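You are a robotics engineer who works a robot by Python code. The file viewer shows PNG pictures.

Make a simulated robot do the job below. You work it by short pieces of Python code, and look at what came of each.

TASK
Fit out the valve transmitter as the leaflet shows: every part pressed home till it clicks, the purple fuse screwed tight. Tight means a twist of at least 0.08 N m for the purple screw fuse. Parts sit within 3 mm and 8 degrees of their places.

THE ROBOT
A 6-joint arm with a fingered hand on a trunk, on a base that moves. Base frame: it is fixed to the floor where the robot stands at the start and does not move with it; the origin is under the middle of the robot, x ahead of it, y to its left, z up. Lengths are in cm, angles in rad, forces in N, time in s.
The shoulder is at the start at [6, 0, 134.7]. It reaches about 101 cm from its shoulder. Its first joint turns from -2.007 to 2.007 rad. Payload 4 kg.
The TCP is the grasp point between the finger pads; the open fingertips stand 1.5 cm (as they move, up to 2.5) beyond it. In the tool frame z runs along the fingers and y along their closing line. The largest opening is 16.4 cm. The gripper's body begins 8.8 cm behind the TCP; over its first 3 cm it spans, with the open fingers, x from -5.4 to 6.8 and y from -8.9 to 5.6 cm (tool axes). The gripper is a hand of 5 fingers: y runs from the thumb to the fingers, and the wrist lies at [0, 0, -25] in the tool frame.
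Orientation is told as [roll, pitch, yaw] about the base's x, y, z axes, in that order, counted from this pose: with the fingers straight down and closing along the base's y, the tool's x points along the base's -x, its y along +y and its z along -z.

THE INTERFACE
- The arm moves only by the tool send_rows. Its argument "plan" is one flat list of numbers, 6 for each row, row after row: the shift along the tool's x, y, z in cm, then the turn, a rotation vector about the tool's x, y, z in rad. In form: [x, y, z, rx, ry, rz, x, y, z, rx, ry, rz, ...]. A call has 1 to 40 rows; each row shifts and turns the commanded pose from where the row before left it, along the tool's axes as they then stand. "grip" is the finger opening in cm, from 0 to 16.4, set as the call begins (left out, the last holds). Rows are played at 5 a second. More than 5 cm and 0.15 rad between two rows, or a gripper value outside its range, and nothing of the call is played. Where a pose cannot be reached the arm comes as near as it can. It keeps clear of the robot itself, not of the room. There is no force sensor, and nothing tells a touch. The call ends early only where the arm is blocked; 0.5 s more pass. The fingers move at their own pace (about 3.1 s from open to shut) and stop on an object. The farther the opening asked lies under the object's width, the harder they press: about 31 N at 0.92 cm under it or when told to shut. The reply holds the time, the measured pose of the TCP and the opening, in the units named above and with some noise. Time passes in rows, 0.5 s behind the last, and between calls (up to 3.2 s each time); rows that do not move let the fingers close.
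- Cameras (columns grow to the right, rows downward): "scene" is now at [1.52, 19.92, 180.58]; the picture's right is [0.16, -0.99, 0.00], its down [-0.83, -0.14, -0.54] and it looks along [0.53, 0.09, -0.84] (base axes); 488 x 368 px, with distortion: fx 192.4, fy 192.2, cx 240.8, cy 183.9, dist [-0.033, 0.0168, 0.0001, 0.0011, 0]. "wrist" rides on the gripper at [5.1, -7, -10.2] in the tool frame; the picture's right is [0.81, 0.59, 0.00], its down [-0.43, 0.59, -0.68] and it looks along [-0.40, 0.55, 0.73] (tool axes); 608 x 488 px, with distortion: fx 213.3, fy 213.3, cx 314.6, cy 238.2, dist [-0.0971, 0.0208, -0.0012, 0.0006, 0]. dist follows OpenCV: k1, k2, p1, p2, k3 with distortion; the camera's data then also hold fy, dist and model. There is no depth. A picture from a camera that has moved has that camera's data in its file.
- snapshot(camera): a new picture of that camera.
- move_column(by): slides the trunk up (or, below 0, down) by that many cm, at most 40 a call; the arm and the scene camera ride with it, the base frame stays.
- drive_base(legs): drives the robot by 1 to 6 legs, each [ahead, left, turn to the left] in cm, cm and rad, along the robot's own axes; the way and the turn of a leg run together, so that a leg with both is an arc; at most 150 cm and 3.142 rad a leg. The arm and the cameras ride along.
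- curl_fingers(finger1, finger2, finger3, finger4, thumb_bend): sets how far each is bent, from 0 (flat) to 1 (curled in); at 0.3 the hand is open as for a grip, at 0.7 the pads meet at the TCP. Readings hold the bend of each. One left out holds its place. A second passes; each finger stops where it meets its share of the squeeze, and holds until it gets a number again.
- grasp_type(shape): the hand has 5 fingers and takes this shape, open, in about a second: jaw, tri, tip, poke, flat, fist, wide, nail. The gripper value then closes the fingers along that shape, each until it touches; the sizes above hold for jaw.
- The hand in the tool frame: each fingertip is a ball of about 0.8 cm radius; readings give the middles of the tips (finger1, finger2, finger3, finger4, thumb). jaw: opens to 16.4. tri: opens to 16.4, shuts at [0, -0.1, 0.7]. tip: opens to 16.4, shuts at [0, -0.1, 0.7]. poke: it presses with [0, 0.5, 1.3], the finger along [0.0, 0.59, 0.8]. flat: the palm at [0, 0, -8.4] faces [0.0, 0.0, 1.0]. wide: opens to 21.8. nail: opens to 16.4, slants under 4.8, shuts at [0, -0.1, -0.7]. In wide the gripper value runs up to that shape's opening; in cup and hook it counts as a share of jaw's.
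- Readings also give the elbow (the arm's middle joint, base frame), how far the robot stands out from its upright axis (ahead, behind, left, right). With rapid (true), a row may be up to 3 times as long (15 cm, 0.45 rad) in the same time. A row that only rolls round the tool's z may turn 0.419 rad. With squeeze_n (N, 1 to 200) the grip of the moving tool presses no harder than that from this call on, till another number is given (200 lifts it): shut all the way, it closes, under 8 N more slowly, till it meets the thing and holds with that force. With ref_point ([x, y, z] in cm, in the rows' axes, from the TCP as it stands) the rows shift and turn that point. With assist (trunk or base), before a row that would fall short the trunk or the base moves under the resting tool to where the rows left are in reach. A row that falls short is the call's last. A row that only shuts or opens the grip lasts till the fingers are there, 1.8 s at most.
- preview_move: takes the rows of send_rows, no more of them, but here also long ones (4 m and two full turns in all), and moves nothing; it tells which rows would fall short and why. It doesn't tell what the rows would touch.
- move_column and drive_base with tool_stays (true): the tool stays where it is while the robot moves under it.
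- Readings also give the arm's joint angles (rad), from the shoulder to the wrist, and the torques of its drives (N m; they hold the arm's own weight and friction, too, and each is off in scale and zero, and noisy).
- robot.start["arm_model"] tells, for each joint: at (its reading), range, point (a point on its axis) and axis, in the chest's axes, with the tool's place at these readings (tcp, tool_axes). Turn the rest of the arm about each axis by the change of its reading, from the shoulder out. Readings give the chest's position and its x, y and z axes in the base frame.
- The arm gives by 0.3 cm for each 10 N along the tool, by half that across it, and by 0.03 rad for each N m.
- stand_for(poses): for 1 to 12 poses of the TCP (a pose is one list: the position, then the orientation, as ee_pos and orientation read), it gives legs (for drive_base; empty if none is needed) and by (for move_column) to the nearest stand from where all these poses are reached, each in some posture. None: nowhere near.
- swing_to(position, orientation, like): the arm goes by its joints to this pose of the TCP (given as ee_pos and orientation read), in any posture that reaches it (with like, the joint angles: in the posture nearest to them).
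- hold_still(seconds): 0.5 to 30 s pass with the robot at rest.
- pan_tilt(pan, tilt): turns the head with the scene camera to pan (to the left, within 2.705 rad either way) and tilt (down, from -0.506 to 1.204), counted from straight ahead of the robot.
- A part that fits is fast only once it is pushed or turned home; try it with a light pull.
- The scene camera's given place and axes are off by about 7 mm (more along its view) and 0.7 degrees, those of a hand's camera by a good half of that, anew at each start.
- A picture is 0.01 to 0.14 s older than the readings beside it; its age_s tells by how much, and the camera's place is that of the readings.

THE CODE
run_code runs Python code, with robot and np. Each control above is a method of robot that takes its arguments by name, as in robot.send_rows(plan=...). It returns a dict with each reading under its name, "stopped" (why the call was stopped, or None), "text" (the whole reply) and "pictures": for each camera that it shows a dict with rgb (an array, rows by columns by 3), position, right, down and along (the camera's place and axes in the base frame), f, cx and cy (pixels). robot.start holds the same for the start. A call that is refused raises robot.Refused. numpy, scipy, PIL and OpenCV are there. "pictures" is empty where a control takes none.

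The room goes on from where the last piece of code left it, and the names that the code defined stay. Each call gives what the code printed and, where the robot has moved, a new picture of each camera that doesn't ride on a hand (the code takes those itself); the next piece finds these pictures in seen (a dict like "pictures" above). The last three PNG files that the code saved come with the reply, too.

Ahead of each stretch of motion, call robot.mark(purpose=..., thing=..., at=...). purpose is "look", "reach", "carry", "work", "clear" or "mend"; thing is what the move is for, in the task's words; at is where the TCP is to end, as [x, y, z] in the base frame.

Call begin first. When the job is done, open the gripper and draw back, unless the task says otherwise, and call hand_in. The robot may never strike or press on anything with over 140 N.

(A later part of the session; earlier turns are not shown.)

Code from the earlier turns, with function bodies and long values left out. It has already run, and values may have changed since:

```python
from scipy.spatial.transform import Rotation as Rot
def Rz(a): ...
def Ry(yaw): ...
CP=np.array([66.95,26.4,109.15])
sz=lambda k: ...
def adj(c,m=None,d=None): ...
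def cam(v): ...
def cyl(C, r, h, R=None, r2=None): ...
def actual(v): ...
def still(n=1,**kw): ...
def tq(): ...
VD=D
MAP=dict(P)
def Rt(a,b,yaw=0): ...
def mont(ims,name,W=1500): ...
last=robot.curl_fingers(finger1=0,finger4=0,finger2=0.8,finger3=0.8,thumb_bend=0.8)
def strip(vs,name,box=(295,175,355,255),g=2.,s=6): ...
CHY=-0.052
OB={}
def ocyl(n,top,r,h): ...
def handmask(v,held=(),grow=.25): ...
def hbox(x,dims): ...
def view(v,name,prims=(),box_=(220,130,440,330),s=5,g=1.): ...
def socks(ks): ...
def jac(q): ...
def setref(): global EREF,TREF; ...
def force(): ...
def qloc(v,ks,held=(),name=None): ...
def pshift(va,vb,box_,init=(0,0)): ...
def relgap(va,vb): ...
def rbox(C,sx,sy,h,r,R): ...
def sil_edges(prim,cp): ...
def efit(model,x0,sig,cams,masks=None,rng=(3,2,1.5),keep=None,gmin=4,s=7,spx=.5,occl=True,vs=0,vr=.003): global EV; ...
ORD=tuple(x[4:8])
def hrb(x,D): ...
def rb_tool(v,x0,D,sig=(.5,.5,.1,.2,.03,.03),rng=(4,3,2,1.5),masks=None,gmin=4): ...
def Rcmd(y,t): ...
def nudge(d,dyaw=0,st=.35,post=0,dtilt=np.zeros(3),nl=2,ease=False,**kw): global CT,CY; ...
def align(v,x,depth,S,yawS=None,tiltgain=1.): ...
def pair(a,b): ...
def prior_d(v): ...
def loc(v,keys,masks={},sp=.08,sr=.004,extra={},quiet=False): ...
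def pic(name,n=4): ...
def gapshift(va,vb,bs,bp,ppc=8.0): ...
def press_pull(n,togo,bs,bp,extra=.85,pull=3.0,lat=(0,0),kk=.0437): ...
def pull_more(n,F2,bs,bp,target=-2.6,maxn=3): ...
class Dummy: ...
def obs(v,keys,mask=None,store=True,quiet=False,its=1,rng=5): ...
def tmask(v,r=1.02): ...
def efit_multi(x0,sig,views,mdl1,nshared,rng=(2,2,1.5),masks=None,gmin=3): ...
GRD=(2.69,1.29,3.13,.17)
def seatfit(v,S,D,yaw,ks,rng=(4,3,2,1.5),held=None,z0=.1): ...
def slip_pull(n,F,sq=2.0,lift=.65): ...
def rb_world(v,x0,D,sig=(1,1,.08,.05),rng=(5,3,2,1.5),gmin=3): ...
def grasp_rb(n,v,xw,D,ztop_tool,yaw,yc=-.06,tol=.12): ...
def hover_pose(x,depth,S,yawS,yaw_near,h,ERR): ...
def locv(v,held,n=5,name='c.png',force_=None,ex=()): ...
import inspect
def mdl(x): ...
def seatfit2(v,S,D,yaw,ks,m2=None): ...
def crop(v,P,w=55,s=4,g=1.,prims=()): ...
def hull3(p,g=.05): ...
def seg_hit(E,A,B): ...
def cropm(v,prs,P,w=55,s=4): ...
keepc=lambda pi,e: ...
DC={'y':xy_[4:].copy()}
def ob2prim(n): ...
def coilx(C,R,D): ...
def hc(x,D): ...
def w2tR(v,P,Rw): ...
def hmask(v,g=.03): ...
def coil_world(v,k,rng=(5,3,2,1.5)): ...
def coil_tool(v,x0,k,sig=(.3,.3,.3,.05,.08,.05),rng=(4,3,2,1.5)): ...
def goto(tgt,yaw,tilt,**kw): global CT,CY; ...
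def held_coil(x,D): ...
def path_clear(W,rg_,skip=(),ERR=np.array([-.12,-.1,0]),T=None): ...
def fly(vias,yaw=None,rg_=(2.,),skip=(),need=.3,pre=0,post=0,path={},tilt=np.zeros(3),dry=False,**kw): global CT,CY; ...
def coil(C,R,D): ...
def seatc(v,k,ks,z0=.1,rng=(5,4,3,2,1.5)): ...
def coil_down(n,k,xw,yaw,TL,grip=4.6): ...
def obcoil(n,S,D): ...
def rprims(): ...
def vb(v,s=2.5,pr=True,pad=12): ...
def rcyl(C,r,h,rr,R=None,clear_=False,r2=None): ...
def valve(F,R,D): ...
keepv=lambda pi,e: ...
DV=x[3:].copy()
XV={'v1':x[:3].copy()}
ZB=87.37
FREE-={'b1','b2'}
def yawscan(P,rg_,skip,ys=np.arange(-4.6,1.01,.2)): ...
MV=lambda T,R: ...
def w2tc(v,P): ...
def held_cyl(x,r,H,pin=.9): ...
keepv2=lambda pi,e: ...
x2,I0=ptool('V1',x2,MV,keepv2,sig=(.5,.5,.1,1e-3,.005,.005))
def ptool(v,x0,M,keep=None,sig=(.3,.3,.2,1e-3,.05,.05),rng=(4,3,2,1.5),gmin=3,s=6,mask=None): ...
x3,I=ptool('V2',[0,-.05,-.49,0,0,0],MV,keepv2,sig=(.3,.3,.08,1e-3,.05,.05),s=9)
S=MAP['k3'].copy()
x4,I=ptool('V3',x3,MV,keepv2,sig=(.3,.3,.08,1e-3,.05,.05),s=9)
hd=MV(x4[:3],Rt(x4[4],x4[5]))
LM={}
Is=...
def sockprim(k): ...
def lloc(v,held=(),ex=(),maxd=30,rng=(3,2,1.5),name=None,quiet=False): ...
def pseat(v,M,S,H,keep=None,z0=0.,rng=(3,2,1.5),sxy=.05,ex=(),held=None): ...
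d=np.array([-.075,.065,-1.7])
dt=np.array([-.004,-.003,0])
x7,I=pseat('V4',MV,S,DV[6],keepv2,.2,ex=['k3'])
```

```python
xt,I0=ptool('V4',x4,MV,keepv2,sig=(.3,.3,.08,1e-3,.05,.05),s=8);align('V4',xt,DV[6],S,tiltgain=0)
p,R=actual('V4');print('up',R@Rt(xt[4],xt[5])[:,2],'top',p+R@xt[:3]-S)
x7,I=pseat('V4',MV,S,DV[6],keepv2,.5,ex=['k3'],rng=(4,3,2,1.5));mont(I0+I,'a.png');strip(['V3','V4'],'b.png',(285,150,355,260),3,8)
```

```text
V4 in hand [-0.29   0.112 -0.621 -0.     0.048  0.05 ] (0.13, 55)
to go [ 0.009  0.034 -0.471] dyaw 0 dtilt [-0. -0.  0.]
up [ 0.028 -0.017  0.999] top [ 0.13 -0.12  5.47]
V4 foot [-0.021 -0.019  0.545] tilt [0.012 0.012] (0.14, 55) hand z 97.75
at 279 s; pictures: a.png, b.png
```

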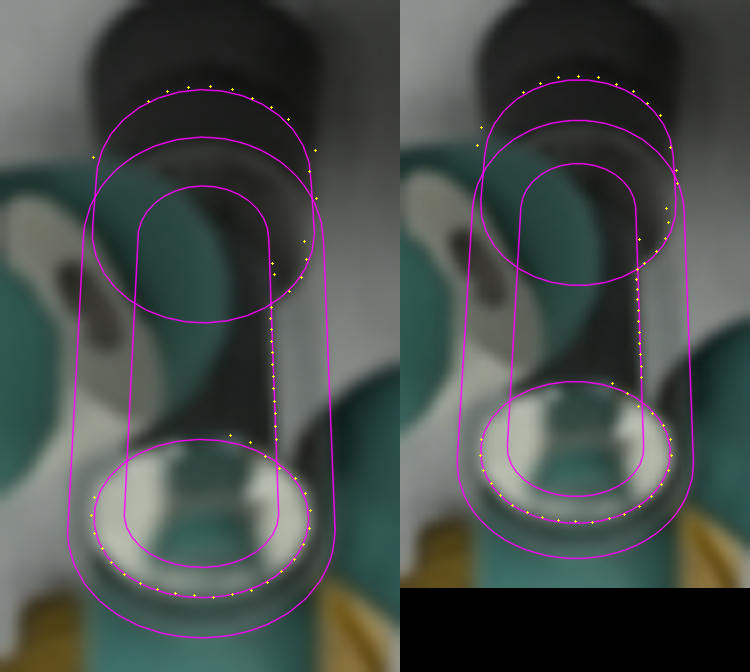

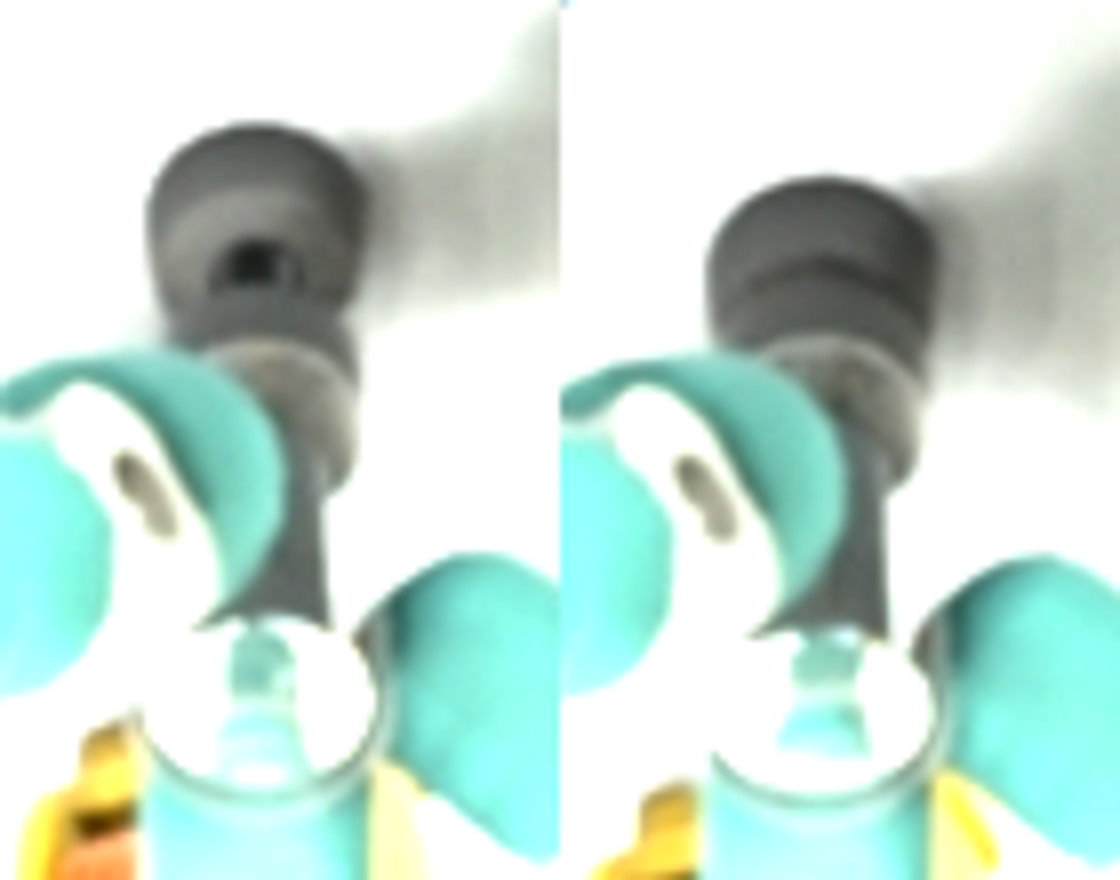

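```python
nudge([-.17,.1,0],post=1);F=force();pic('V5');x7,I=pseat('V5',MV,S,DV[6],keepv2,.4,ex=['k3'],rng=(4,3,2,1.5));xt,I0=ptool('V5',xt,MV,keepv2,sig=(.3,.3,.08,1e-3,.05,.05),s=8)
p,R=actual('V5');print('up',R@Rt(xt[4],xt[5])[:,2],'top',p+R@xt[:3]-S);mont(I+I0,'a.png')
```

```text
t 280.1 cmd [63.781 35.188 97.56 ] err [ 0.049 -0.068  0.28 ] rot err [-0.005  0.005 -0.001] grip 1.68 
  force on hand [0.7 0.4 8.9] lag [0.175 0.105 0.24 ] tq [-0.18, -12.34, -0.2, -2.43, 0.03, 0.03, 0.21]
V5 foot [-0.015 -0.011  0.457] tilt [-0.002 -0.001] (0.19, 53) hand z 97.73
V5 in hand [-0.249  0.08  -0.659  0.     0.071  0.055] (0.23, 54)
up [ 0.051 -0.019  0.999] top [-0.016  0.003  5.486]
at 280 s; pictures: scene, a.png
```

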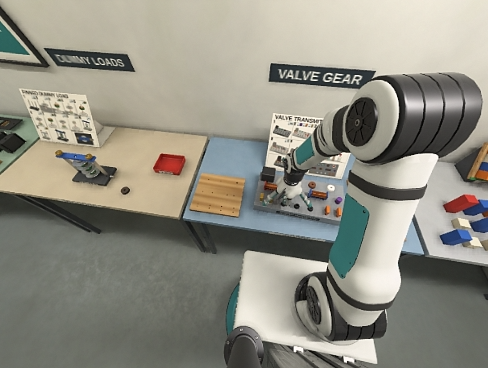

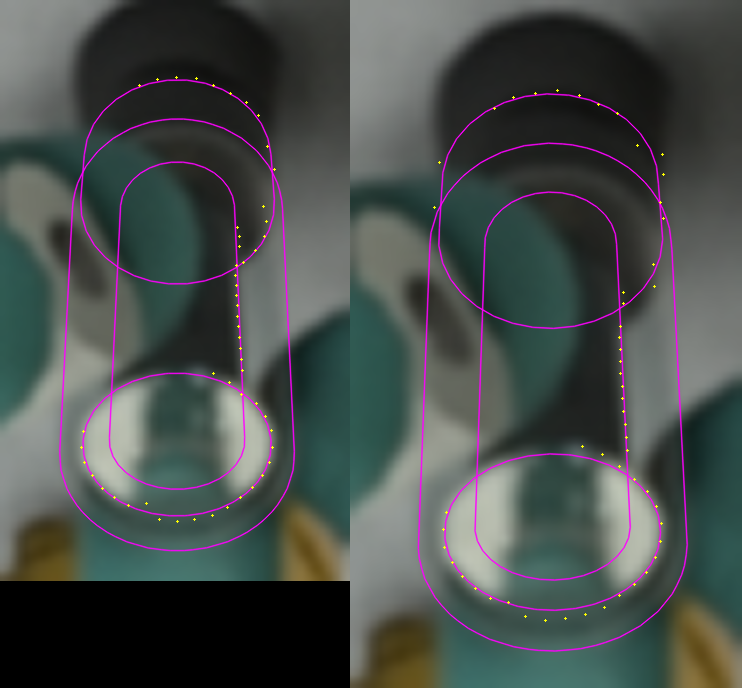

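```python
strip(['V1','V2','V3','V4','V5'],'b.png',(298,160,344,255),3,7)
def valve2(F,R,D):
    rb,hb,rc,rg_,hg,rgl,H,rr=D[:8];F=np.array(F);z=R[:,2]
    return [cyl(F+z*hb,rb,hb,R),rcyl(F+z*(hg-.05),rc,hg-hb-.05,.01,R),rcyl(F+z*(hg+.13),rg_,.26,.13,R)]
MV2=lambda T,R,D=None:valve2(np.array(T)-R[:,2]*(DV if D is None else D)[6],R,DV if D is None else D)
keepv3=lambda pi,e: not(pi==1 and e[0]==e[2])
keepv4=lambda pi,e: not((pi==1 and e[0]==e[2]) or (pi==0 and e[0]==e[2]=='b'))
Is=[]
for v,x0_,kp in[('V1',x2,keepv3),('V2',x3,keepv3),('V3',x4,keepv4),('V4',x4,keepv4),('V5',x4,keepv4)]:
    x_,I=ptool(v,x0_,MV2,kp,sig=(.3,.3,.1,1e-3,.05,.05),s=7,gmin=2,rng=(2.5,2,1.5));Is+=I;p,R=actual(v);up=R@Rt(x_[4],x_[5])[:,2];top=p+R@x_[:3];print('    up',up,'top',top-S,'foot',top-up*5-S)
mont(Is,'a.png',1600)
```

```text
V1 in hand [ 0.221 -0.133 -0.52   0.    -0.012 -0.004] (0.23, 80)
    up [-0.009 -0.001  1.   ] top [ -4.468 -51.731  -0.512] foot [ -4.424 -51.728  -5.512]
V2 in hand [-0.187  0.032 -0.586  0.     0.017  0.022] (0.24, 67)
    up [ 0.026 -0.02   1.   ] top [ -4.279 -51.869  -0.397] foot [ -4.408 -51.77   -5.395]
V3 in hand [-0.216  0.04  -0.629 -0.     0.028  0.023] (0.19, 58)
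    up [ 0.005 -0.005  1.   ] top [ 0.013 -0.043  6.811] foot [-0.013 -0.018  1.811]
V4 in hand [-0.277  0.091 -0.648  0.     0.052  0.054] (0.15, 55)
    up [ 0.033 -0.02   0.999] top [ 0.107 -0.109  5.496] foot [-0.058 -0.009  0.5  ]
V5 in hand [-0.25   0.082 -0.632 -0.     0.035  0.031] (0.17, 54)
    up [0.012 0.    1.   ] top [-0.013  0.001  5.459] foot [-0.073  0.     0.46 ]
at 280 s; pictures: b.png, a.png
```

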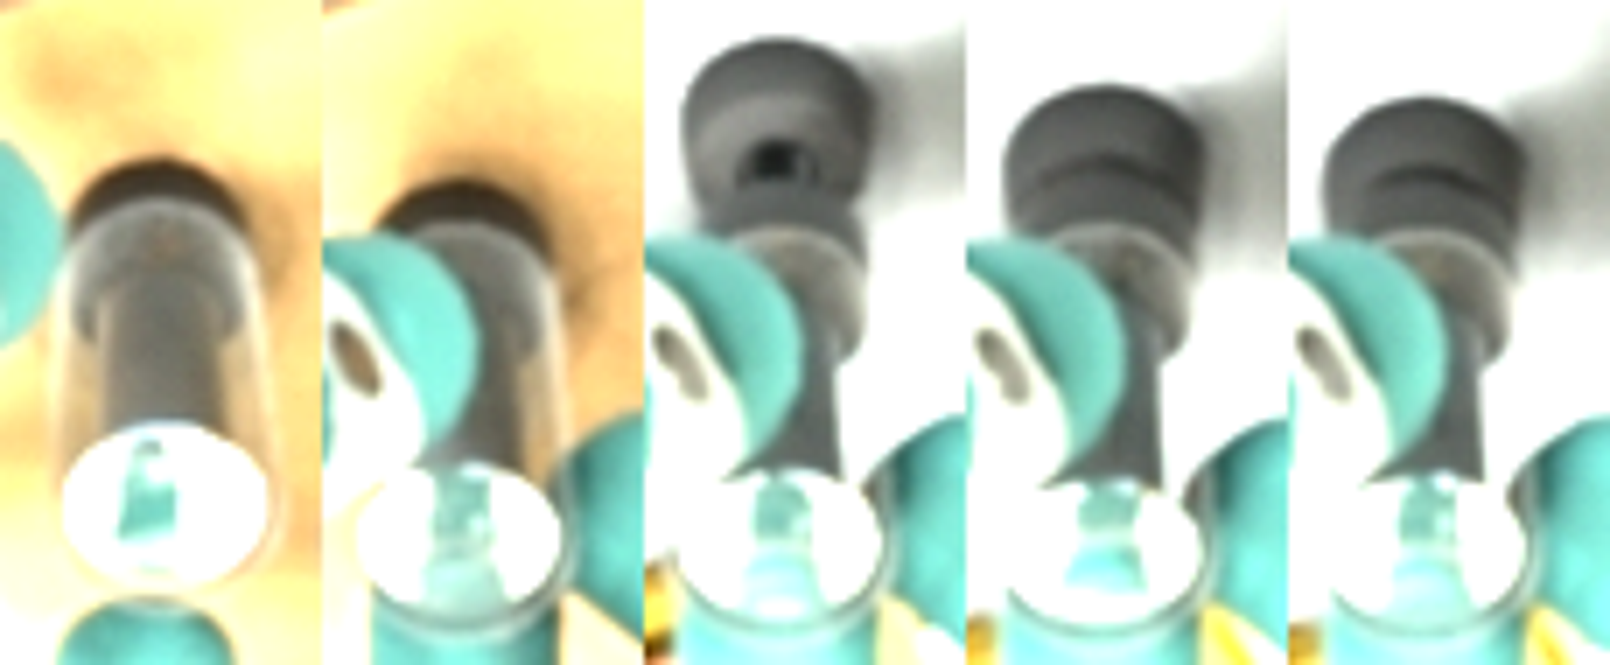

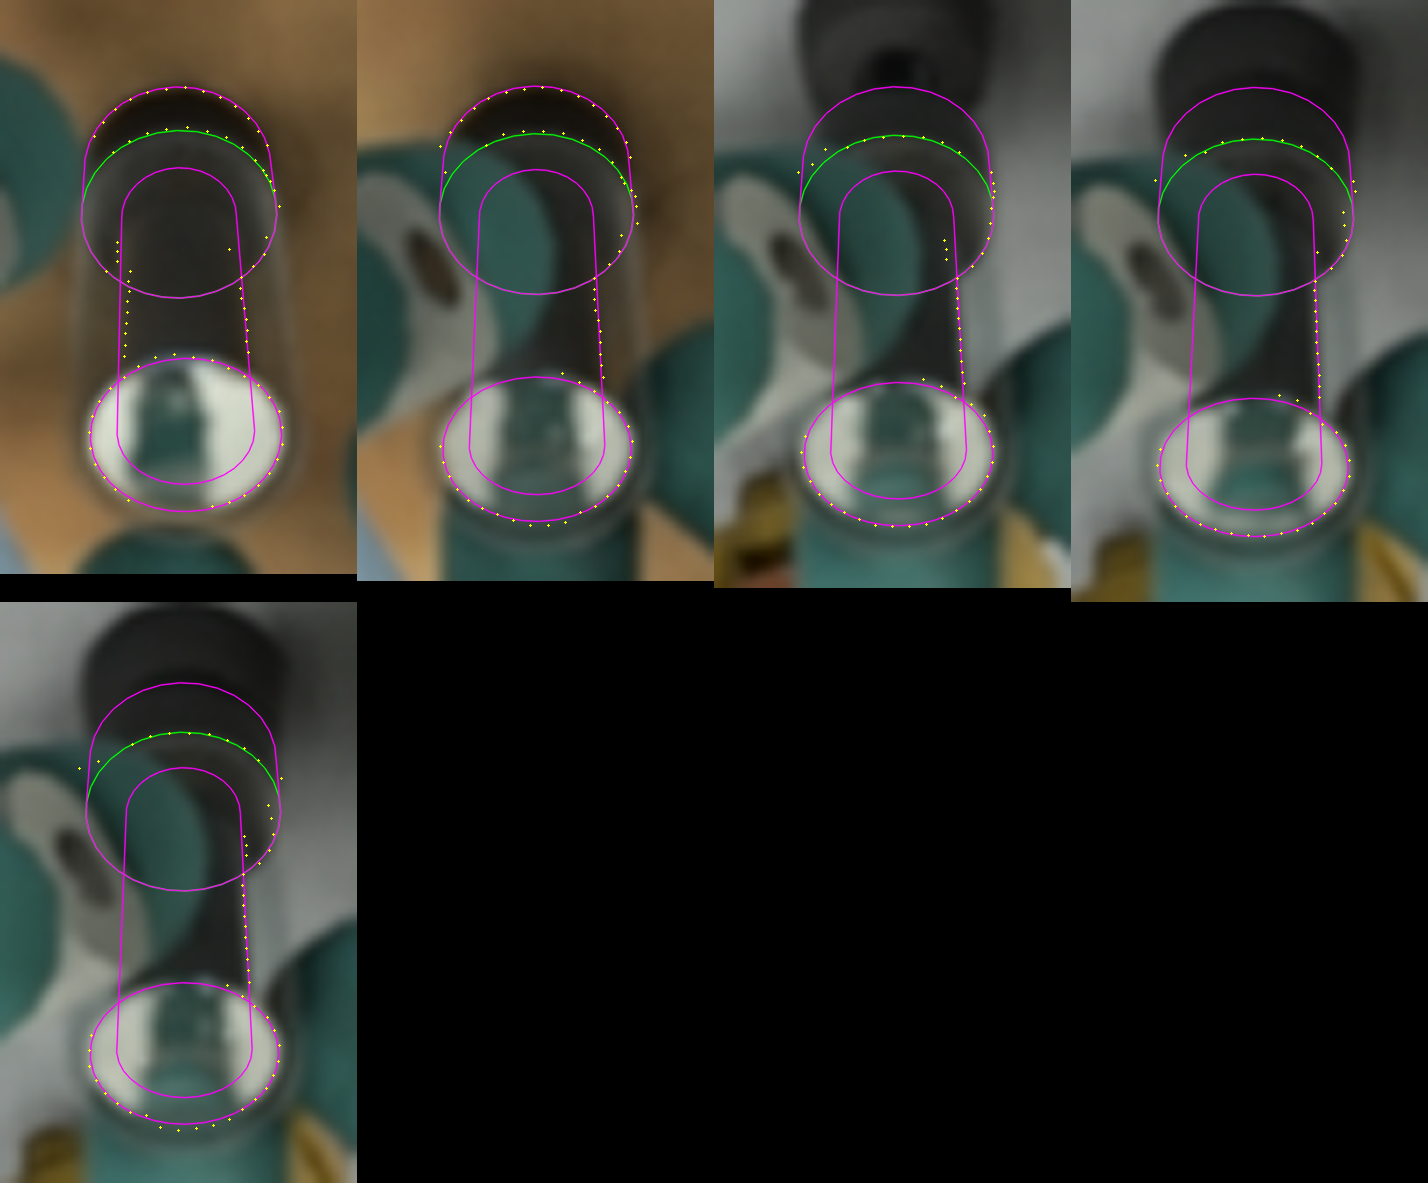

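```python
def vrep(v,x0,M,kp,H,ex=(),s=7,sig=(.3,.3,.12,1e-3,.05,.05),rng=(2.5,2,1.5)):
    x_,I=ptool(v,x0,M,kp,sig=sig,s=s,gmin=2,rng=rng);lloc(v,M(x_[:3],Rt(x_[4],x_[5])),ex=ex,quiet=True)
    p,R=actual(v);up=R@Rt(x_[4],x_[5])[:,2];top=p+R@x_[:3];print('    up',up,'top',top-S,'foot',top-up*H-S,'hand z',round(p[2],2));return x_,I
nudge([0,0,-.6],st=.2,post=1);F=force();pic('V6');x6,I=vrep('V6',x_,MV2,keepv4,5.0,['k3']);mont(I,'a.png');strip(['V5','V6'],'b.png',(298,160,344,255),3,7)
```

```text
t 281.4 cmd [63.781 35.188 96.96 ] err [-0.101 -0.038  0.35 ] rot err [-0.005  0.004 -0.001] grip 1.7 
  force on hand [ 1.1 -1.   9.7] lag [0.025 0.135 0.31 ] tq [-0.7, -11.55, -0.02, -2.5, 0.2, 0.09, 0.27]
V6 in hand [-0.229  0.066 -0.664 -0.     0.03   0.012] (0.13, 49)
    up [0.003 0.02  1.   ] top [-0.062  0.111  5.055] foot [-0.075  0.013  0.056] hand z 97.29
at 281 s; pictures: scene, a.png, b.png
```

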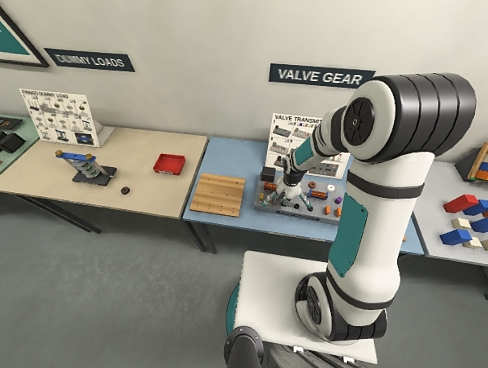

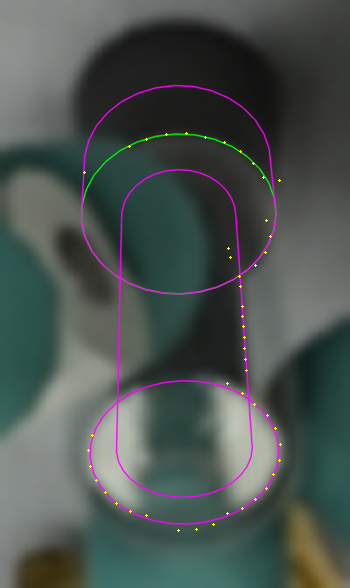

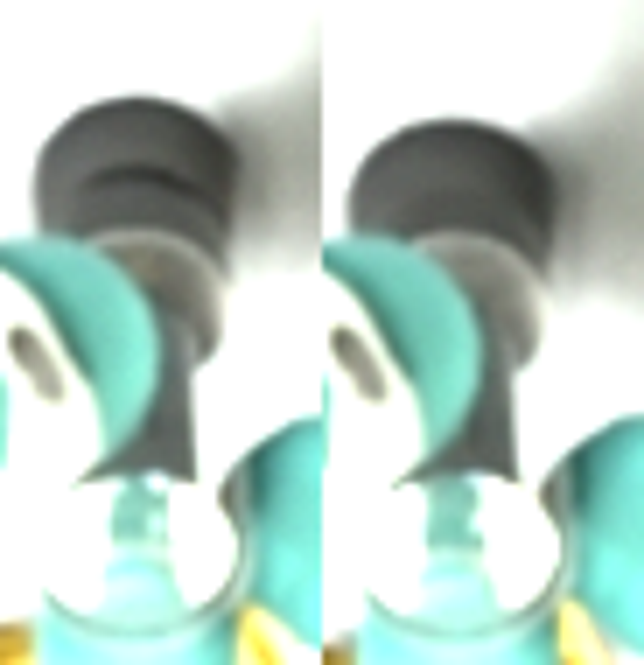

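```python
nudge([0,-.07,-.5],st=.25,post=1);F=force();pic('V7');x7,I=vrep('V7',x6,MV2,keepv4,5.0,['k3'])
slip_pull('V8',F,sq=2.0,lift=.65)
xa,I1=vrep('V8a',x7,MV2,keepv4,5.0,['k3'],sig=(.3,.3,.2,1e-3,.02,.02));xb,I2=vrep('V8b',xa+[0,0,.3,0,0,0],MV2,keepv4,5.0,['k3'],sig=(.15,.15,.3,1e-3,.02,.02),rng=(4,3,2,1.5));mont(I+I1+I2,'a.png');strip(['V7','V8a','V8b'],'b.png',(298,160,344,255),3,7)
```

```text
t 282.2 cmd [63.781 35.118 96.46 ] err [-0.001 -0.058  0.87 ] rot err [-0.004  0.001  0.002] grip 1.7 
  force on hand [-0.1 -1.  19.2] lag [0.125 0.115 0.83 ] tq [-0.36, -8.32, -0.14, -0.94, 0.23, -0.19, 0.19]
V7 in hand [-0.242  0.066 -0.738  0.     0.038  0.021] (0.16, 52)
    up [0.01 0.01 1.  ] top [-0.037  0.032  5.055] foot [-0.086 -0.02   0.055] hand z 97.22
t 283.5 cmd [63.781 35.118 97.029] err [-0.031 -0.078  0.331] rot err [-0.005  0.005 -0.001] grip 1.65 
  force on hand [-0.1  0.1  6.5] lag [0.095 0.095 0.29 ] tq [-0.17, -13.02, -0.49, -3.9, 0.05, -0.15, 0.21]
t 284.7 cmd [63.781 35.118 97.679] err [-0.111 -0.188 -0.069] rot err [-0.003  0.007  0.001] grip 1.57 
  force on hand [ 1.7  0.2 -2.7] lag [ 0.015 -0.015 -0.11 ] tq [-0.22, -15.72, 0.06, -5.17, 0.07, 0.29, 0.19]
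[[10.49, -3.38, -0.35], [0.95, 1.42, 0.67], [-1.17, 1.58, 0.82], [-10.53, -3.37, -0.46], [0.06, -1.52, 0.72]]
V8a in hand [-0.214  0.029 -0.761  0.     0.032  0.024] (0.11, 54)
    up [0.007 0.007 1.   ] top [-0.094  0.033  5.115] foot [-0.131 -0.001  0.115] hand z 97.26
V8b in hand [-0.202  0.045 -0.482 -0.     0.019  0.03 ] (0.13, 53)
    up [-0.002 -0.002  1.   ] top [-0.157 -0.01   5.142] foot [-0.149 -0.     0.141] hand z 97.56
at 285 s; pictures: scene, a.png, b.png
```

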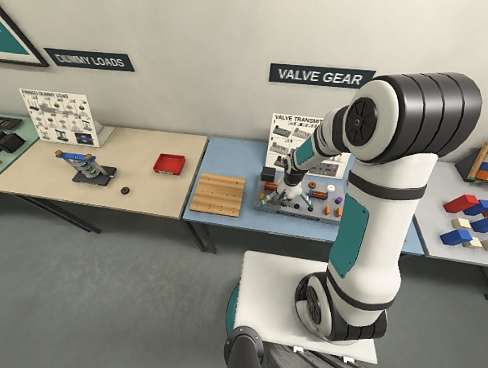

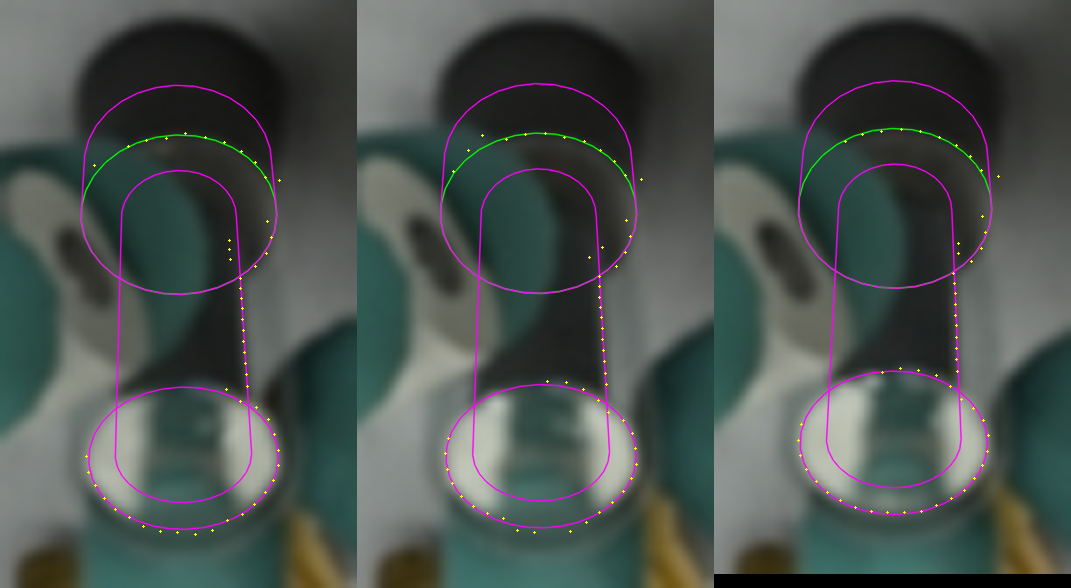

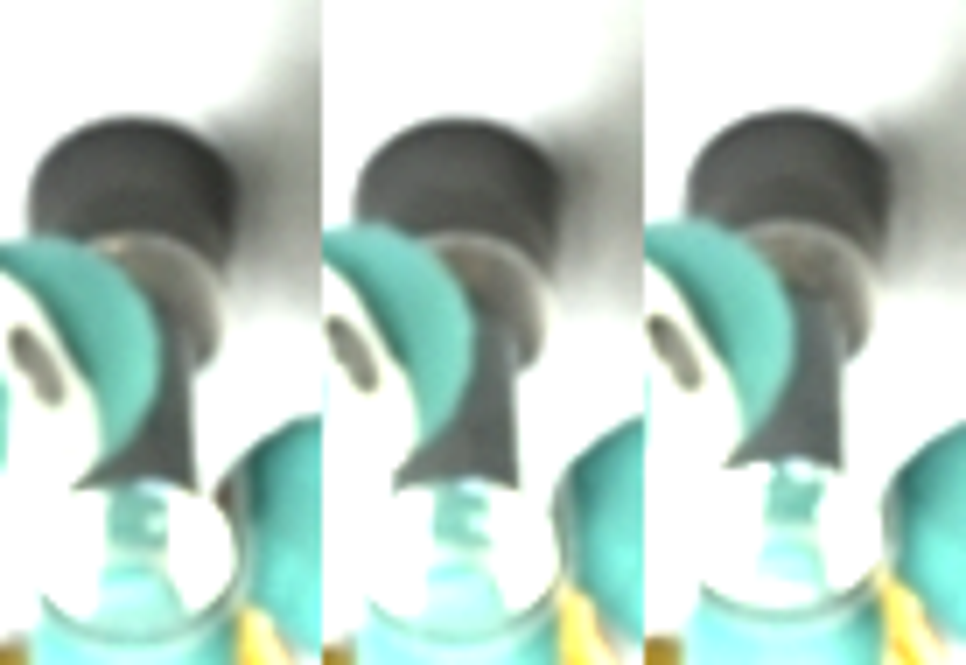

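```python
HELD=None;FREE-={'k3'};ocyl('p_k3',MAP['k3']+[0,0,5.05],1.05,5.05)
LM['k3']=[sockprim('k3')]
c=cam('V1');x,e,I=efit3(lambda x:valve([x[0],x[1],ZB],np.eye(3),DV),XV['v2'][:2],[.3,.3],[c],masks=[hmask('V1')],rng=(4,3,2,1.5),keep=keepv2,s=4,gmin=3);print(x,e,XV['v2'],actual('V1')[0]+actual('V1')[1]@x2[:3],XV['v3'])
for yaw in(-1.75,-1.7,-1.65,-2.1):
    Pg=XV['v2']+[0,0,DV[6]]-Ry(yaw)@[0,-.03,-.5]-[-.17,-.2,0]
    vias=[CP+[0,0,4.5],[58,10,102],Pg+[-.6,.5,7.5],Pg+[0,0,4],Pg]
    W=fly(vias,yaw,rg_=(2.4,),skip=['p_k3','v2'],dry=True)
```

```text
[ 59.514 -10.043] (0.15, 87) [ 59.507 -10.011  87.37 ] [ 59.555 -17.002  92.365] [ 59.673 -17.106  87.37 ]
rows 17 clearance (0.14, 'v1', 16)
rows 17 clearance (0.35, 'v1', 16)
rows 17 clearance (0.48, 's1', 16)
rows 17 clearance (0.55, 'v1', 16)
at 285 s; pictures: none, as the robot has not moved
```

```python
def reach_cyl(n,top,yaw,vias_fn,grip,rel,M,kp,skip,thing,prev,ztool=-.5,ERR=(-.17,-.2,0),need=.3,sig=(.5,.5,.1,1e-3,.005,.005),**kw):
    Pg=np.array(top)-Ry(yaw)@[0,-.03,ztool]-np.array(ERR);vias=vias_fn(Pg);rg=(grip/2+.8,)
    fly(vias,yaw,rg_=rg,skip=skip,dry=True,**kw)
    robot.mark(purpose='clear',thing=prev,at=[float(a) for a in vias[0]])
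    still(1,grip=grip,squeeze_n=200);pic(rel)
    robot.mark(purpose='reach',thing=thing,at=[float(a) for a in Pg])
    fly(vias,yaw,rg_=rg,skip=skip,need=need,**kw)
    pic(n);return ptool(n,w2tc(n,top),M,kp,sig=sig,rng=(5,4,3,2,1.5),mask=tmask(n,1.1))
x2,I=reach_cyl('W11',XV['v2']+[0,0,DV[6]],-1.66,lambda Pg:[CP+[0,0,4.5],[58,10,102],Pg+[-.6,.5,7.5],Pg+[0,0,4],Pg],3.2,'V9',MV2,keepv3,['p_k3','v2'],'small valve','small valve')
xb,I2=vrep('V9',xb,MV2,keepv4,5.0,['k3']);mont(I+I2,'a.png')
```

```text
rows 17 clearance (0.52, 's1', 16)
t 286.1 cmd [63.781 35.118 97.679] err [-0.101 -0.178  0.081] rot err [-0.005  0.007  0.   ] grip 3.04 
rows 17 clearance (0.52, 's1', 16)
t 290.5 cmd [59.707 -9.813 91.872] err [-0.067 -0.137 -0.002] rot err [ 0.001 -0.002  0.005] grip 3.1 
W11 in hand [ 0.011 -0.078 -0.495  0.     0.001 -0.001] (0.27, 74)
V9 in hand [-0.174  0.015 -0.421 -0.     0.011  0.029] (0.16, 64)
    up [-0.01  -0.003  1.   ] top [-0.248  0.064  5.236] foot [-0.2    0.078  0.236] hand z 97.72
at 291 s; pictures: scene, a.png
```

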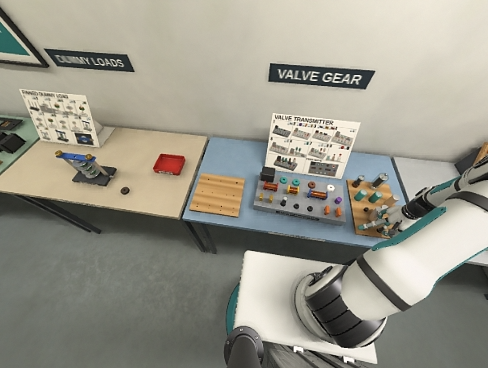

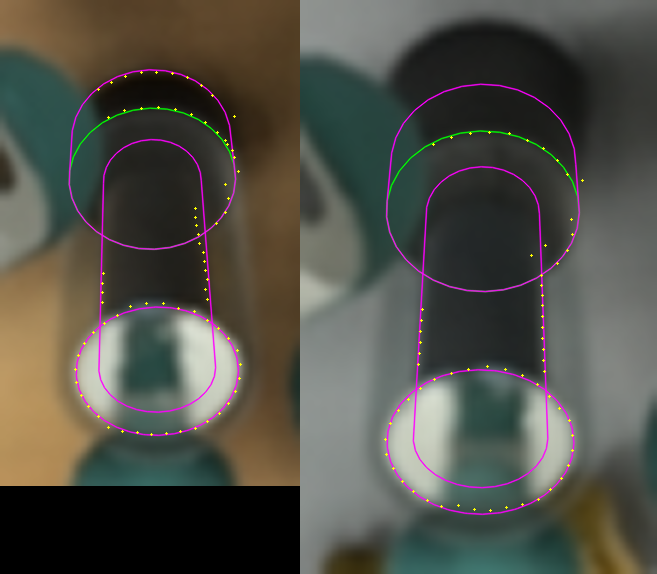

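```python
r=still(2,grip=0,squeeze_n=200);print(r['fingertips']);pic('W12')
x3,I=ptool('W12',x2,MV2,keepv3,sig=(.3,.3,.06,1e-3,.05,.05),s=7,gmin=2);mont(I,'a.png')
S=MAP['k2'].copy();del OB['v2'];HELD=held_cyl(x3,1.03,5.0)
tgt,yw,tl=hover_pose(x3,DV[6],S,None,-1.5,1.7,np.array([-.08,-.13,0]));print(tgt,yw,tl)
vias=[CP+[0,0,9.5],[58.5,5,103],tgt+[-1.5,-4,3.8],tgt+[0,0,2.3],tgt]
W=fly(vias,yw,rg_=(1.8,),skip=['rboard'],tilt=tl,dry=True)
```

```text
t 292.2 cmd [59.707 -9.813 91.872] err [-0.077 -0.127  0.008] rot err [ 0.001 -0.002  0.005] grip 1.53 
[[9.94, -3.17, 0.03], [0.91, 1.35, 0.61], [-0.93, 1.38, 0.64], [-10.09, -3.26, 0.01], [0.0, -1.37, 0.49]]
W12 in hand [-0.093  0.174 -0.532 -0.     0.038  0.008] (0.48, 69)
[63.595 28.758 99.072] -1.5 [-0.002 -0.042  0.   ]
rows 15 clearance (0.68, 'v1', 0)
at 292 s; pictures: scene, a.png
```

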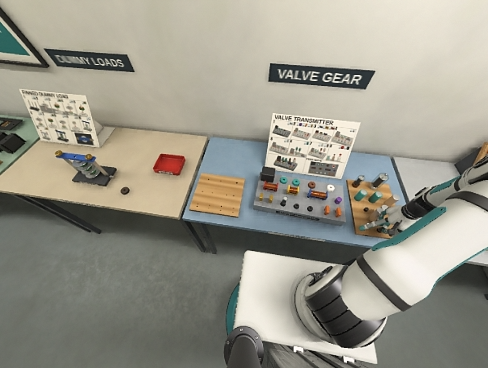

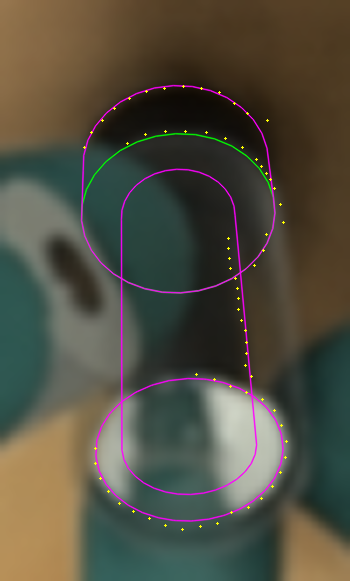

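```python
def valve2(F,R,D):
    rb,hb,rc,rg_,hg,rgl,H,rr=D[:8];F=np.array(F);z=R[:,2];t=D[8] if len(D)>8 else .13
    return [cyl(F+z*hb,rb,hb,R),rcyl(F+z*(hg-.05),rc,hg-hb-.05,.01,R),rcyl(F+z*(hg+t),rg_,2*t,t,R)]
keepv3=lambda pi,e: pi!=1
keepv4=lambda pi,e: not(pi==1 or (pi==0 and e[0]==e[2]=='b'))
vs_=['W11','V1','F26','F27','F17','B7c']
def mdl(x):
    D=DV.copy();D=np.r_[x[2],x[3],DV[2],x[4],x[5],DV[5:8],x[6]];return valve2([x[0],x[1],ZB],np.eye(3),D)
x,e,I=efit3(mdl,[*XV['v2'][:2],1.02,.94,.84,4.49,.17],[.1,.1,.05,.1,.05,.1,.08],[cam(v) for v in vs_],masks=[hmask(v) if v!='W11' else tmask(v,1.1) for v in vs_],rng=(3,2,1.5,1.2),keep=keepv3,vs=.08,s=5,gmin=3);print(x,e);mont(I,'b.png')
DV=np.r_[x[2],x[3],DV[2],x[4],x[5],DV[5:8],x[6]]
x2,I0=ptool('W11',x2,MV2,keepv3,sig=(.3,.3,.1,1e-3,.005,.005),s=7,gmin=2)
x3,I=ptool('W12',x2,MV2,keepv3,sig=(.3,.3,.06,1e-3,.05,.05),s=7,gmin=2)
HELD=held_cyl(x3,1.03,5.0);tgt,yw,tl=hover_pose(x3,DV[6],S,None,-1.5,1.7,np.array([-.08,-.13,0]));print(tgt,yw,tl)
vias=[CP+[0,0,9.5],[58.5,5,103],tgt+[-1.5,-4,3.8],tgt+[0,0,2.3],tgt]
robot.mark(purpose='carry',thing='small valve',at=[float(a) for a in tgt])
fly(vias,yw,rg_=(1.8,),skip=['rboard'],tilt=tl)
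pic('W13');setref();x4,I2=vrep('W13',x3,MV2,keepv4,5.0,sig=(.3,.3,.06,1e-3,.05,.05));mont(I0+I+I2,'a.png');lloc('W13',MV2(x4[:3],Rt(x4[4],x4[5])),name='c.png');d,dy,dt=align('W13',x4,5.0,S)
```

```text
[ 59.536 -10.028   1.024   0.884   0.84    4.494   0.083] (0.13, 378)
W11 in hand [ 0.01  -0.064 -0.493  0.     0.    -0.001] (0.1, 59)
W12 in hand [-0.086  0.186 -0.53   0.     0.036  0.011] (0.23, 56)
[63.582 28.749 99.073] -1.5 [-0.005 -0.04   0.   ]
rows 15 clearance (0.68, 'v1', 0)
t 296.5 cmd [63.582 28.749 99.073] err [-0.272 -0.179  0.047] rot err [0.001 0.004 0.001] grip 1.54 
W13 in hand [-0.119  0.188 -0.554  0.     0.038  0.017] (0.2, 45)
    up [ 0.003 -0.009  1.   ] top [-0.064 -0.061  6.7  ] foot [-0.08  -0.015  1.7  ] hand z 99.05
lloc W13 [-0.001 -0.001 -0.     0.076  0.024 -0.087] (0.23, 297)
to go [ 0.066  0.056 -1.701] dyaw 0 dtilt [-0.009 -0.003  0.   ]
at 296 s; pictures: scene, b.png, a.png, c.png
```

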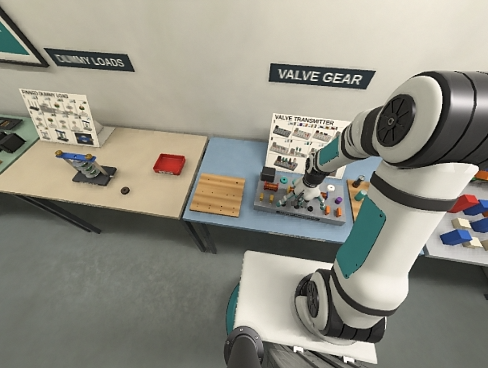

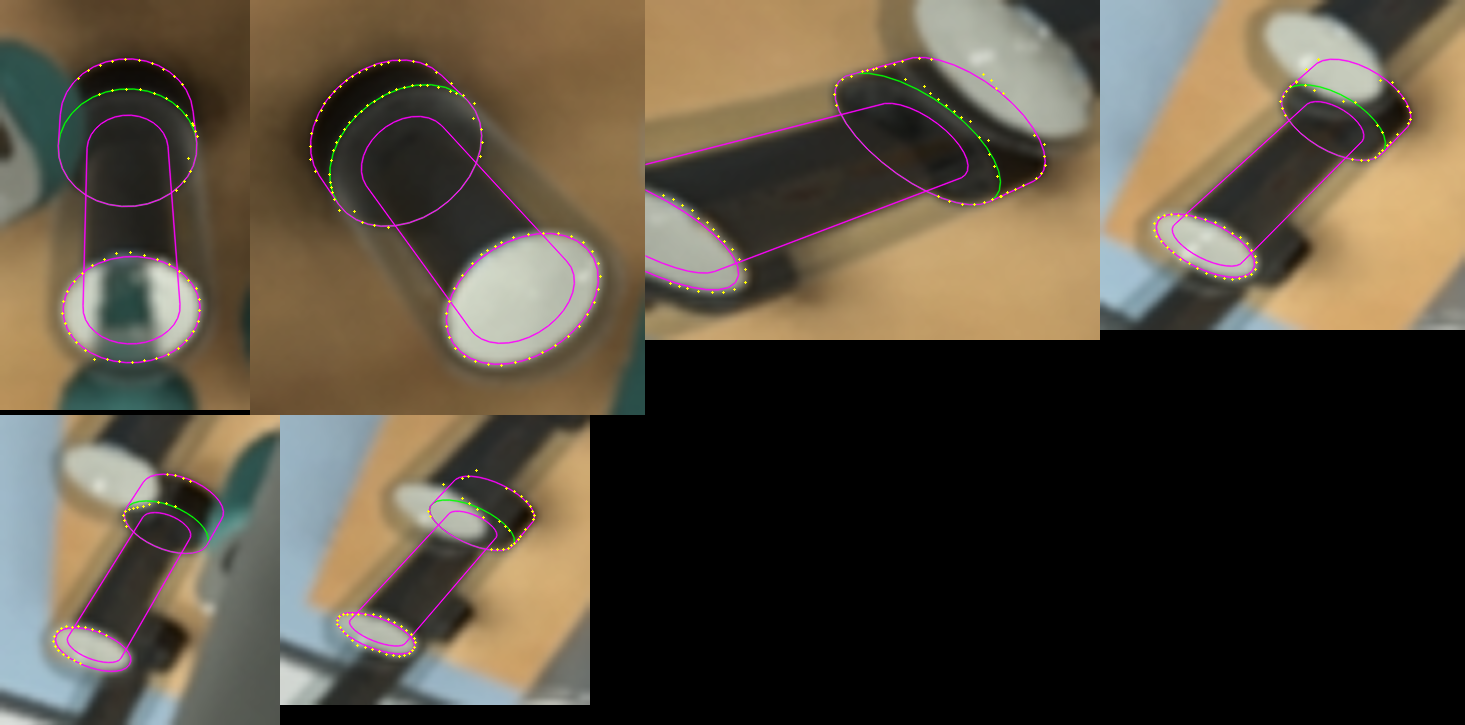

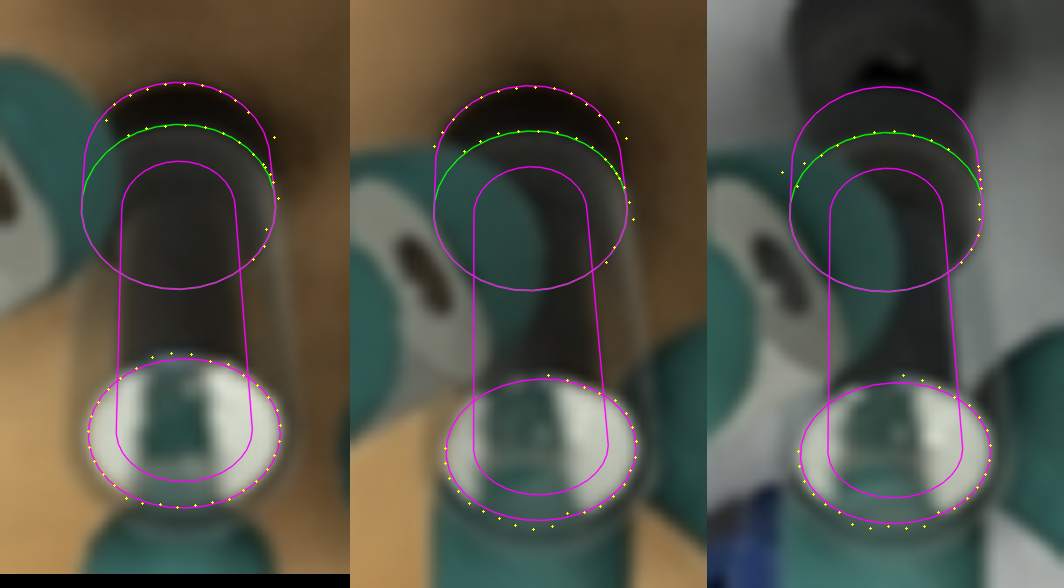

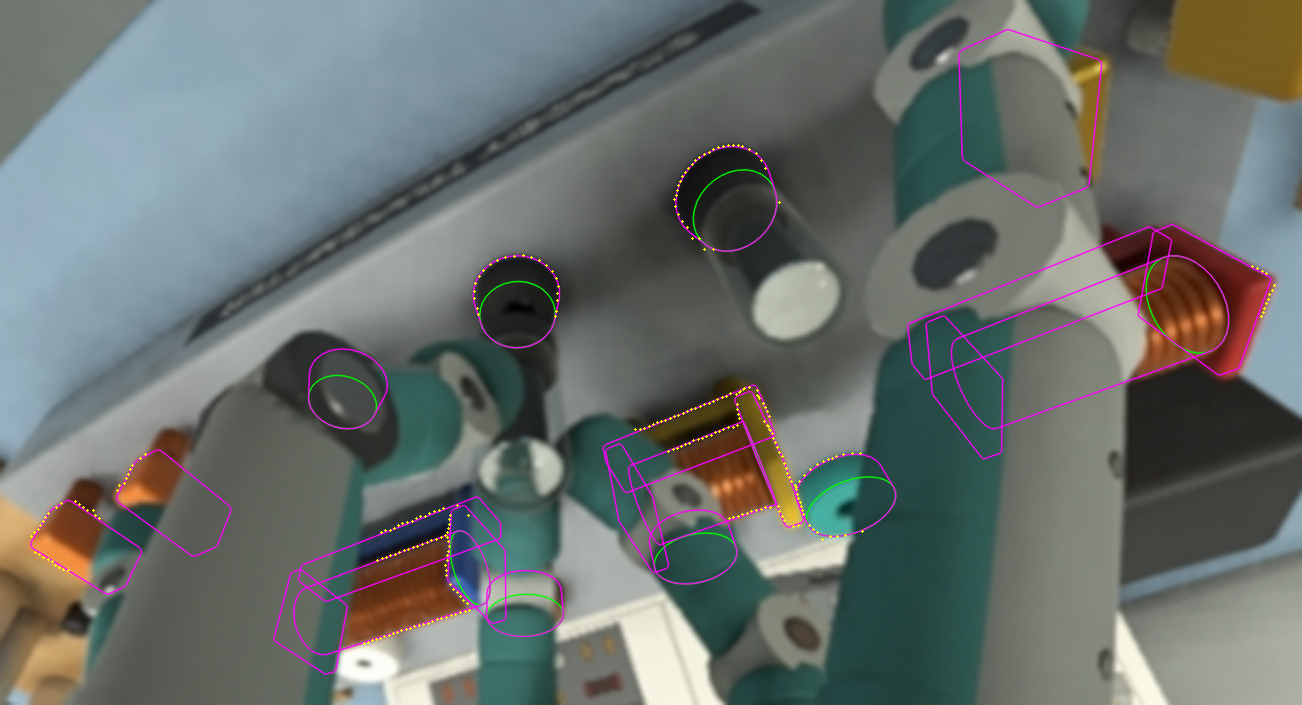

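```python
robot.mark(purpose='work',thing='small valve',at=[float(a) for a in CP+d])
nudge(d+[-.08,0,.4],0,dtilt=dt,ease=True);F=force();pic('W14');x5,I=vrep('W14',x4,MV2,keepv4,5.0,['k2'],sig=(.3,.3,.08,1e-3,.05,.05));mont(I,'a.png')
def footof(v,x,H):
    p,R=actual(v);up=R@Rt(x[4],x[5])[:,2];top=p+R@x[:3];return top-S,top-up*H-S
top,ft=footof('W14',x5,5.0)
if ft[2]<.6 and np.abs(ft[:2]).max()<.15:
    cor=np.r_[(ft-top)[:2]*.7,0];nudge(cor+[0,0,-(CP[2]-actual('W14')[0][2])*0-ft[2]-.95+.04*max(F[2],0)],st=.25,post=1);F=force();pic('W15');x6,I2=vrep('W15',x5,MV2,keepv4,5.0,['k2']);mont(I+I2,'a.png');strip(['W13','W14','W15'],'b.png',(298,160,344,255),3,7)
```

```text
t 297.8 cmd [63.568 28.805 97.772] err [-0.098 -0.155  0.238] rot err [ 0.001 -0.     0.002] grip 1.51 
  force on hand [-0.7 -0.5  4.3] lag [0.174 0.024 0.191] tq [-0.2, -13.3, -0.51, -4.1, 0.04, -0.27, 0.19]
W14 in hand [-0.123  0.18  -0.595  0.     0.042  0.03 ] (0.18, 44)
    up [ 0.001 -0.012  1.   ] top [ 0.009 -0.035  5.612] foot [0.005 0.027 0.613] hand z 97.92
at 298 s; pictures: scene, a.png
```

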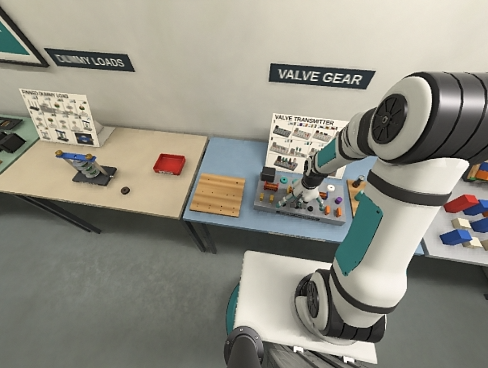

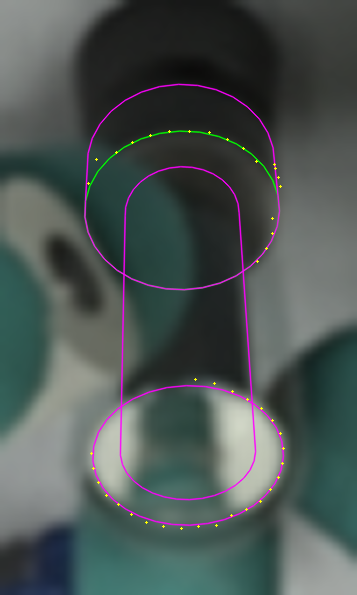

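```python
nudge([-.03,.03,-1.45],st=.25,post=1);F=force();pic('W15');x6,I2=vrep('W15',x5,MV2,keepv4,5.0,['k2']);mont(I2,'a.png');strip(['W13','W14','W15'],'b.png',(298,160,344,255),3,7)
```

```text
t 299.4 cmd [63.538 28.835 96.322] err [ 0.022 -0.115  0.998] rot err [-0.    -0.005 -0.002] grip 1.72 
  force on hand [-1.7 -2.8 22.9] lag [0.294 0.064 0.951] tq [-1.51, -6.76, -0.37, -0.44, 0.21, -0.42, 0.33]
W15 in hand [-0.143  0.224 -0.675  0.     0.054  0.027] (0.18, 38)
    up [ 0.01  -0.009  1.   ] top [ 0.09  -0.014  4.925] foot [ 0.041  0.029 -0.075] hand z 97.15
at 299 s; pictures: scene, a.png, b.png
```

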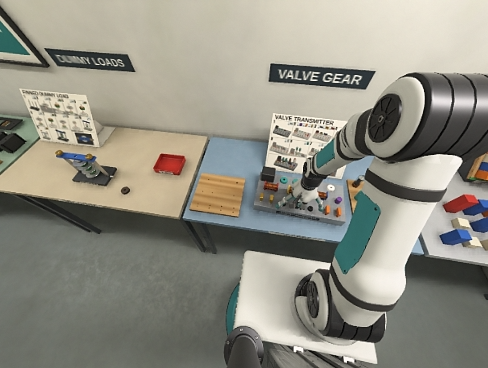

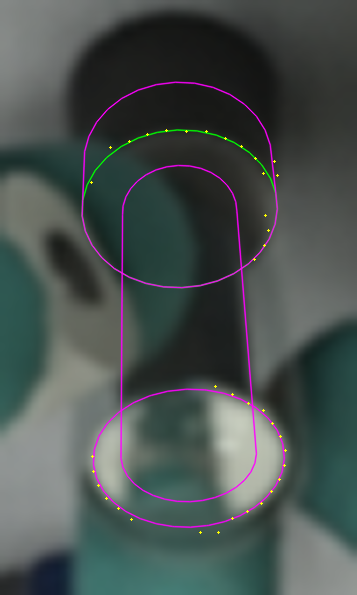

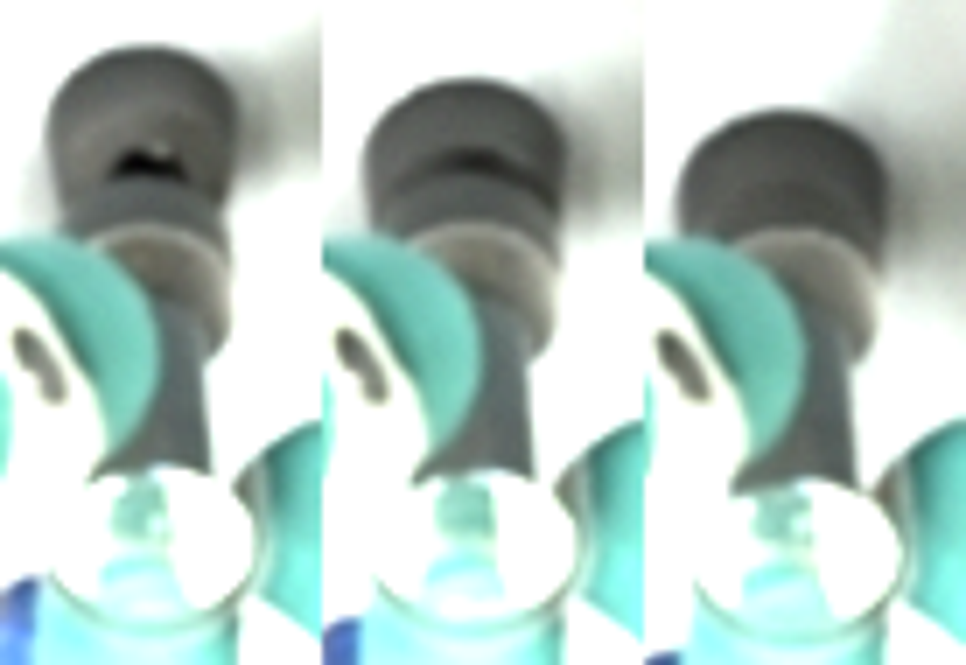

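```python
slip_pull('W16',F,sq=2.0,lift=.65)
xa,I1=vrep('W16a',x6,MV2,keepv4,5.0,['k2'],sig=(.3,.3,.2,1e-3,.02,.02));xb,I2=vrep('W16b',xa+[0,0,.3,0,0,0],MV2,keepv4,5.0,['k2'],sig=(.15,.15,.3,1e-3,.02,.02),rng=(4,3,2,1.5));strip(['W15','W16a','W16b'],'b.png',(298,160,344,255),3,7)
HELD=None;FREE-={'k2'};ocyl('p_k2',MAP['k2']+[0,0,5.05],1.05,5.05);LM['k2']=[sockprim('k2')]
for yaw in(-3.4,-3.3):
    Pg=XV['v1']+[0,0,DV[6]]-Ry(yaw)@[0,.03,-.5]-[-.1,-.15,0]
    W=fly([CP+[0,0,4.5],[58,12,102],Pg+[-.6,.5,7.5],Pg+[0,0,4],Pg],yaw,rg_=(2.4,),skip=['p_k2','v1'],dry=True,path=dict(yspan=(.08,.8)))
```

```text
t 300.8 cmd [63.538 28.835 97.036] err [-0.038 -0.145  0.234] rot err [ 0.001 -0.     0.001] grip 1.64 
  force on hand [ 0.  -0.3  5.4] lag [0.234 0.034 0.187] tq [-0.16, -12.24, -0.35, -3.75, 0.03, -0.04, 0.34]
t 302.0 cmd [63.538 28.835 97.686] err [-0.058 -0.125 -0.016] rot err [0.001 0.001 0.   ] grip 1.44 
  force on hand [ 0.3 -0.6 -5.3] lag [ 0.214  0.054 -0.063] tq [-0.22, -16.13, -0.12, -6.04, 0.06, -0.06, 0.3]
[[10.5, -3.4, -0.58], [1.05, 1.47, 0.65], [-1.03, 1.46, 0.83], [-10.5, -3.37, -0.37], [0.04, -1.47, 0.66]]
W16a in hand [-0.089  0.193 -0.686  0.     0.048  0.022] (0.15, 44)
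    up [ 0.004 -0.003  1.   ] top [-0.02   0.038  5.032] foot [-0.041  0.055  0.032] hand z 97.25
W16b in hand [-0.113  0.151 -0.365  0.     0.042  0.022] (0.12, 42)
    up [ 0.002 -0.007  1.   ] top [-0.036  0.02   5.058] foot [-0.047  0.053  0.058] hand z 97.59
rows 21 clearance (0.92, 's1', 20)
rows 20 clearance (1.2, 's1', 18)
at 302 s; pictures: scene, b.png
```

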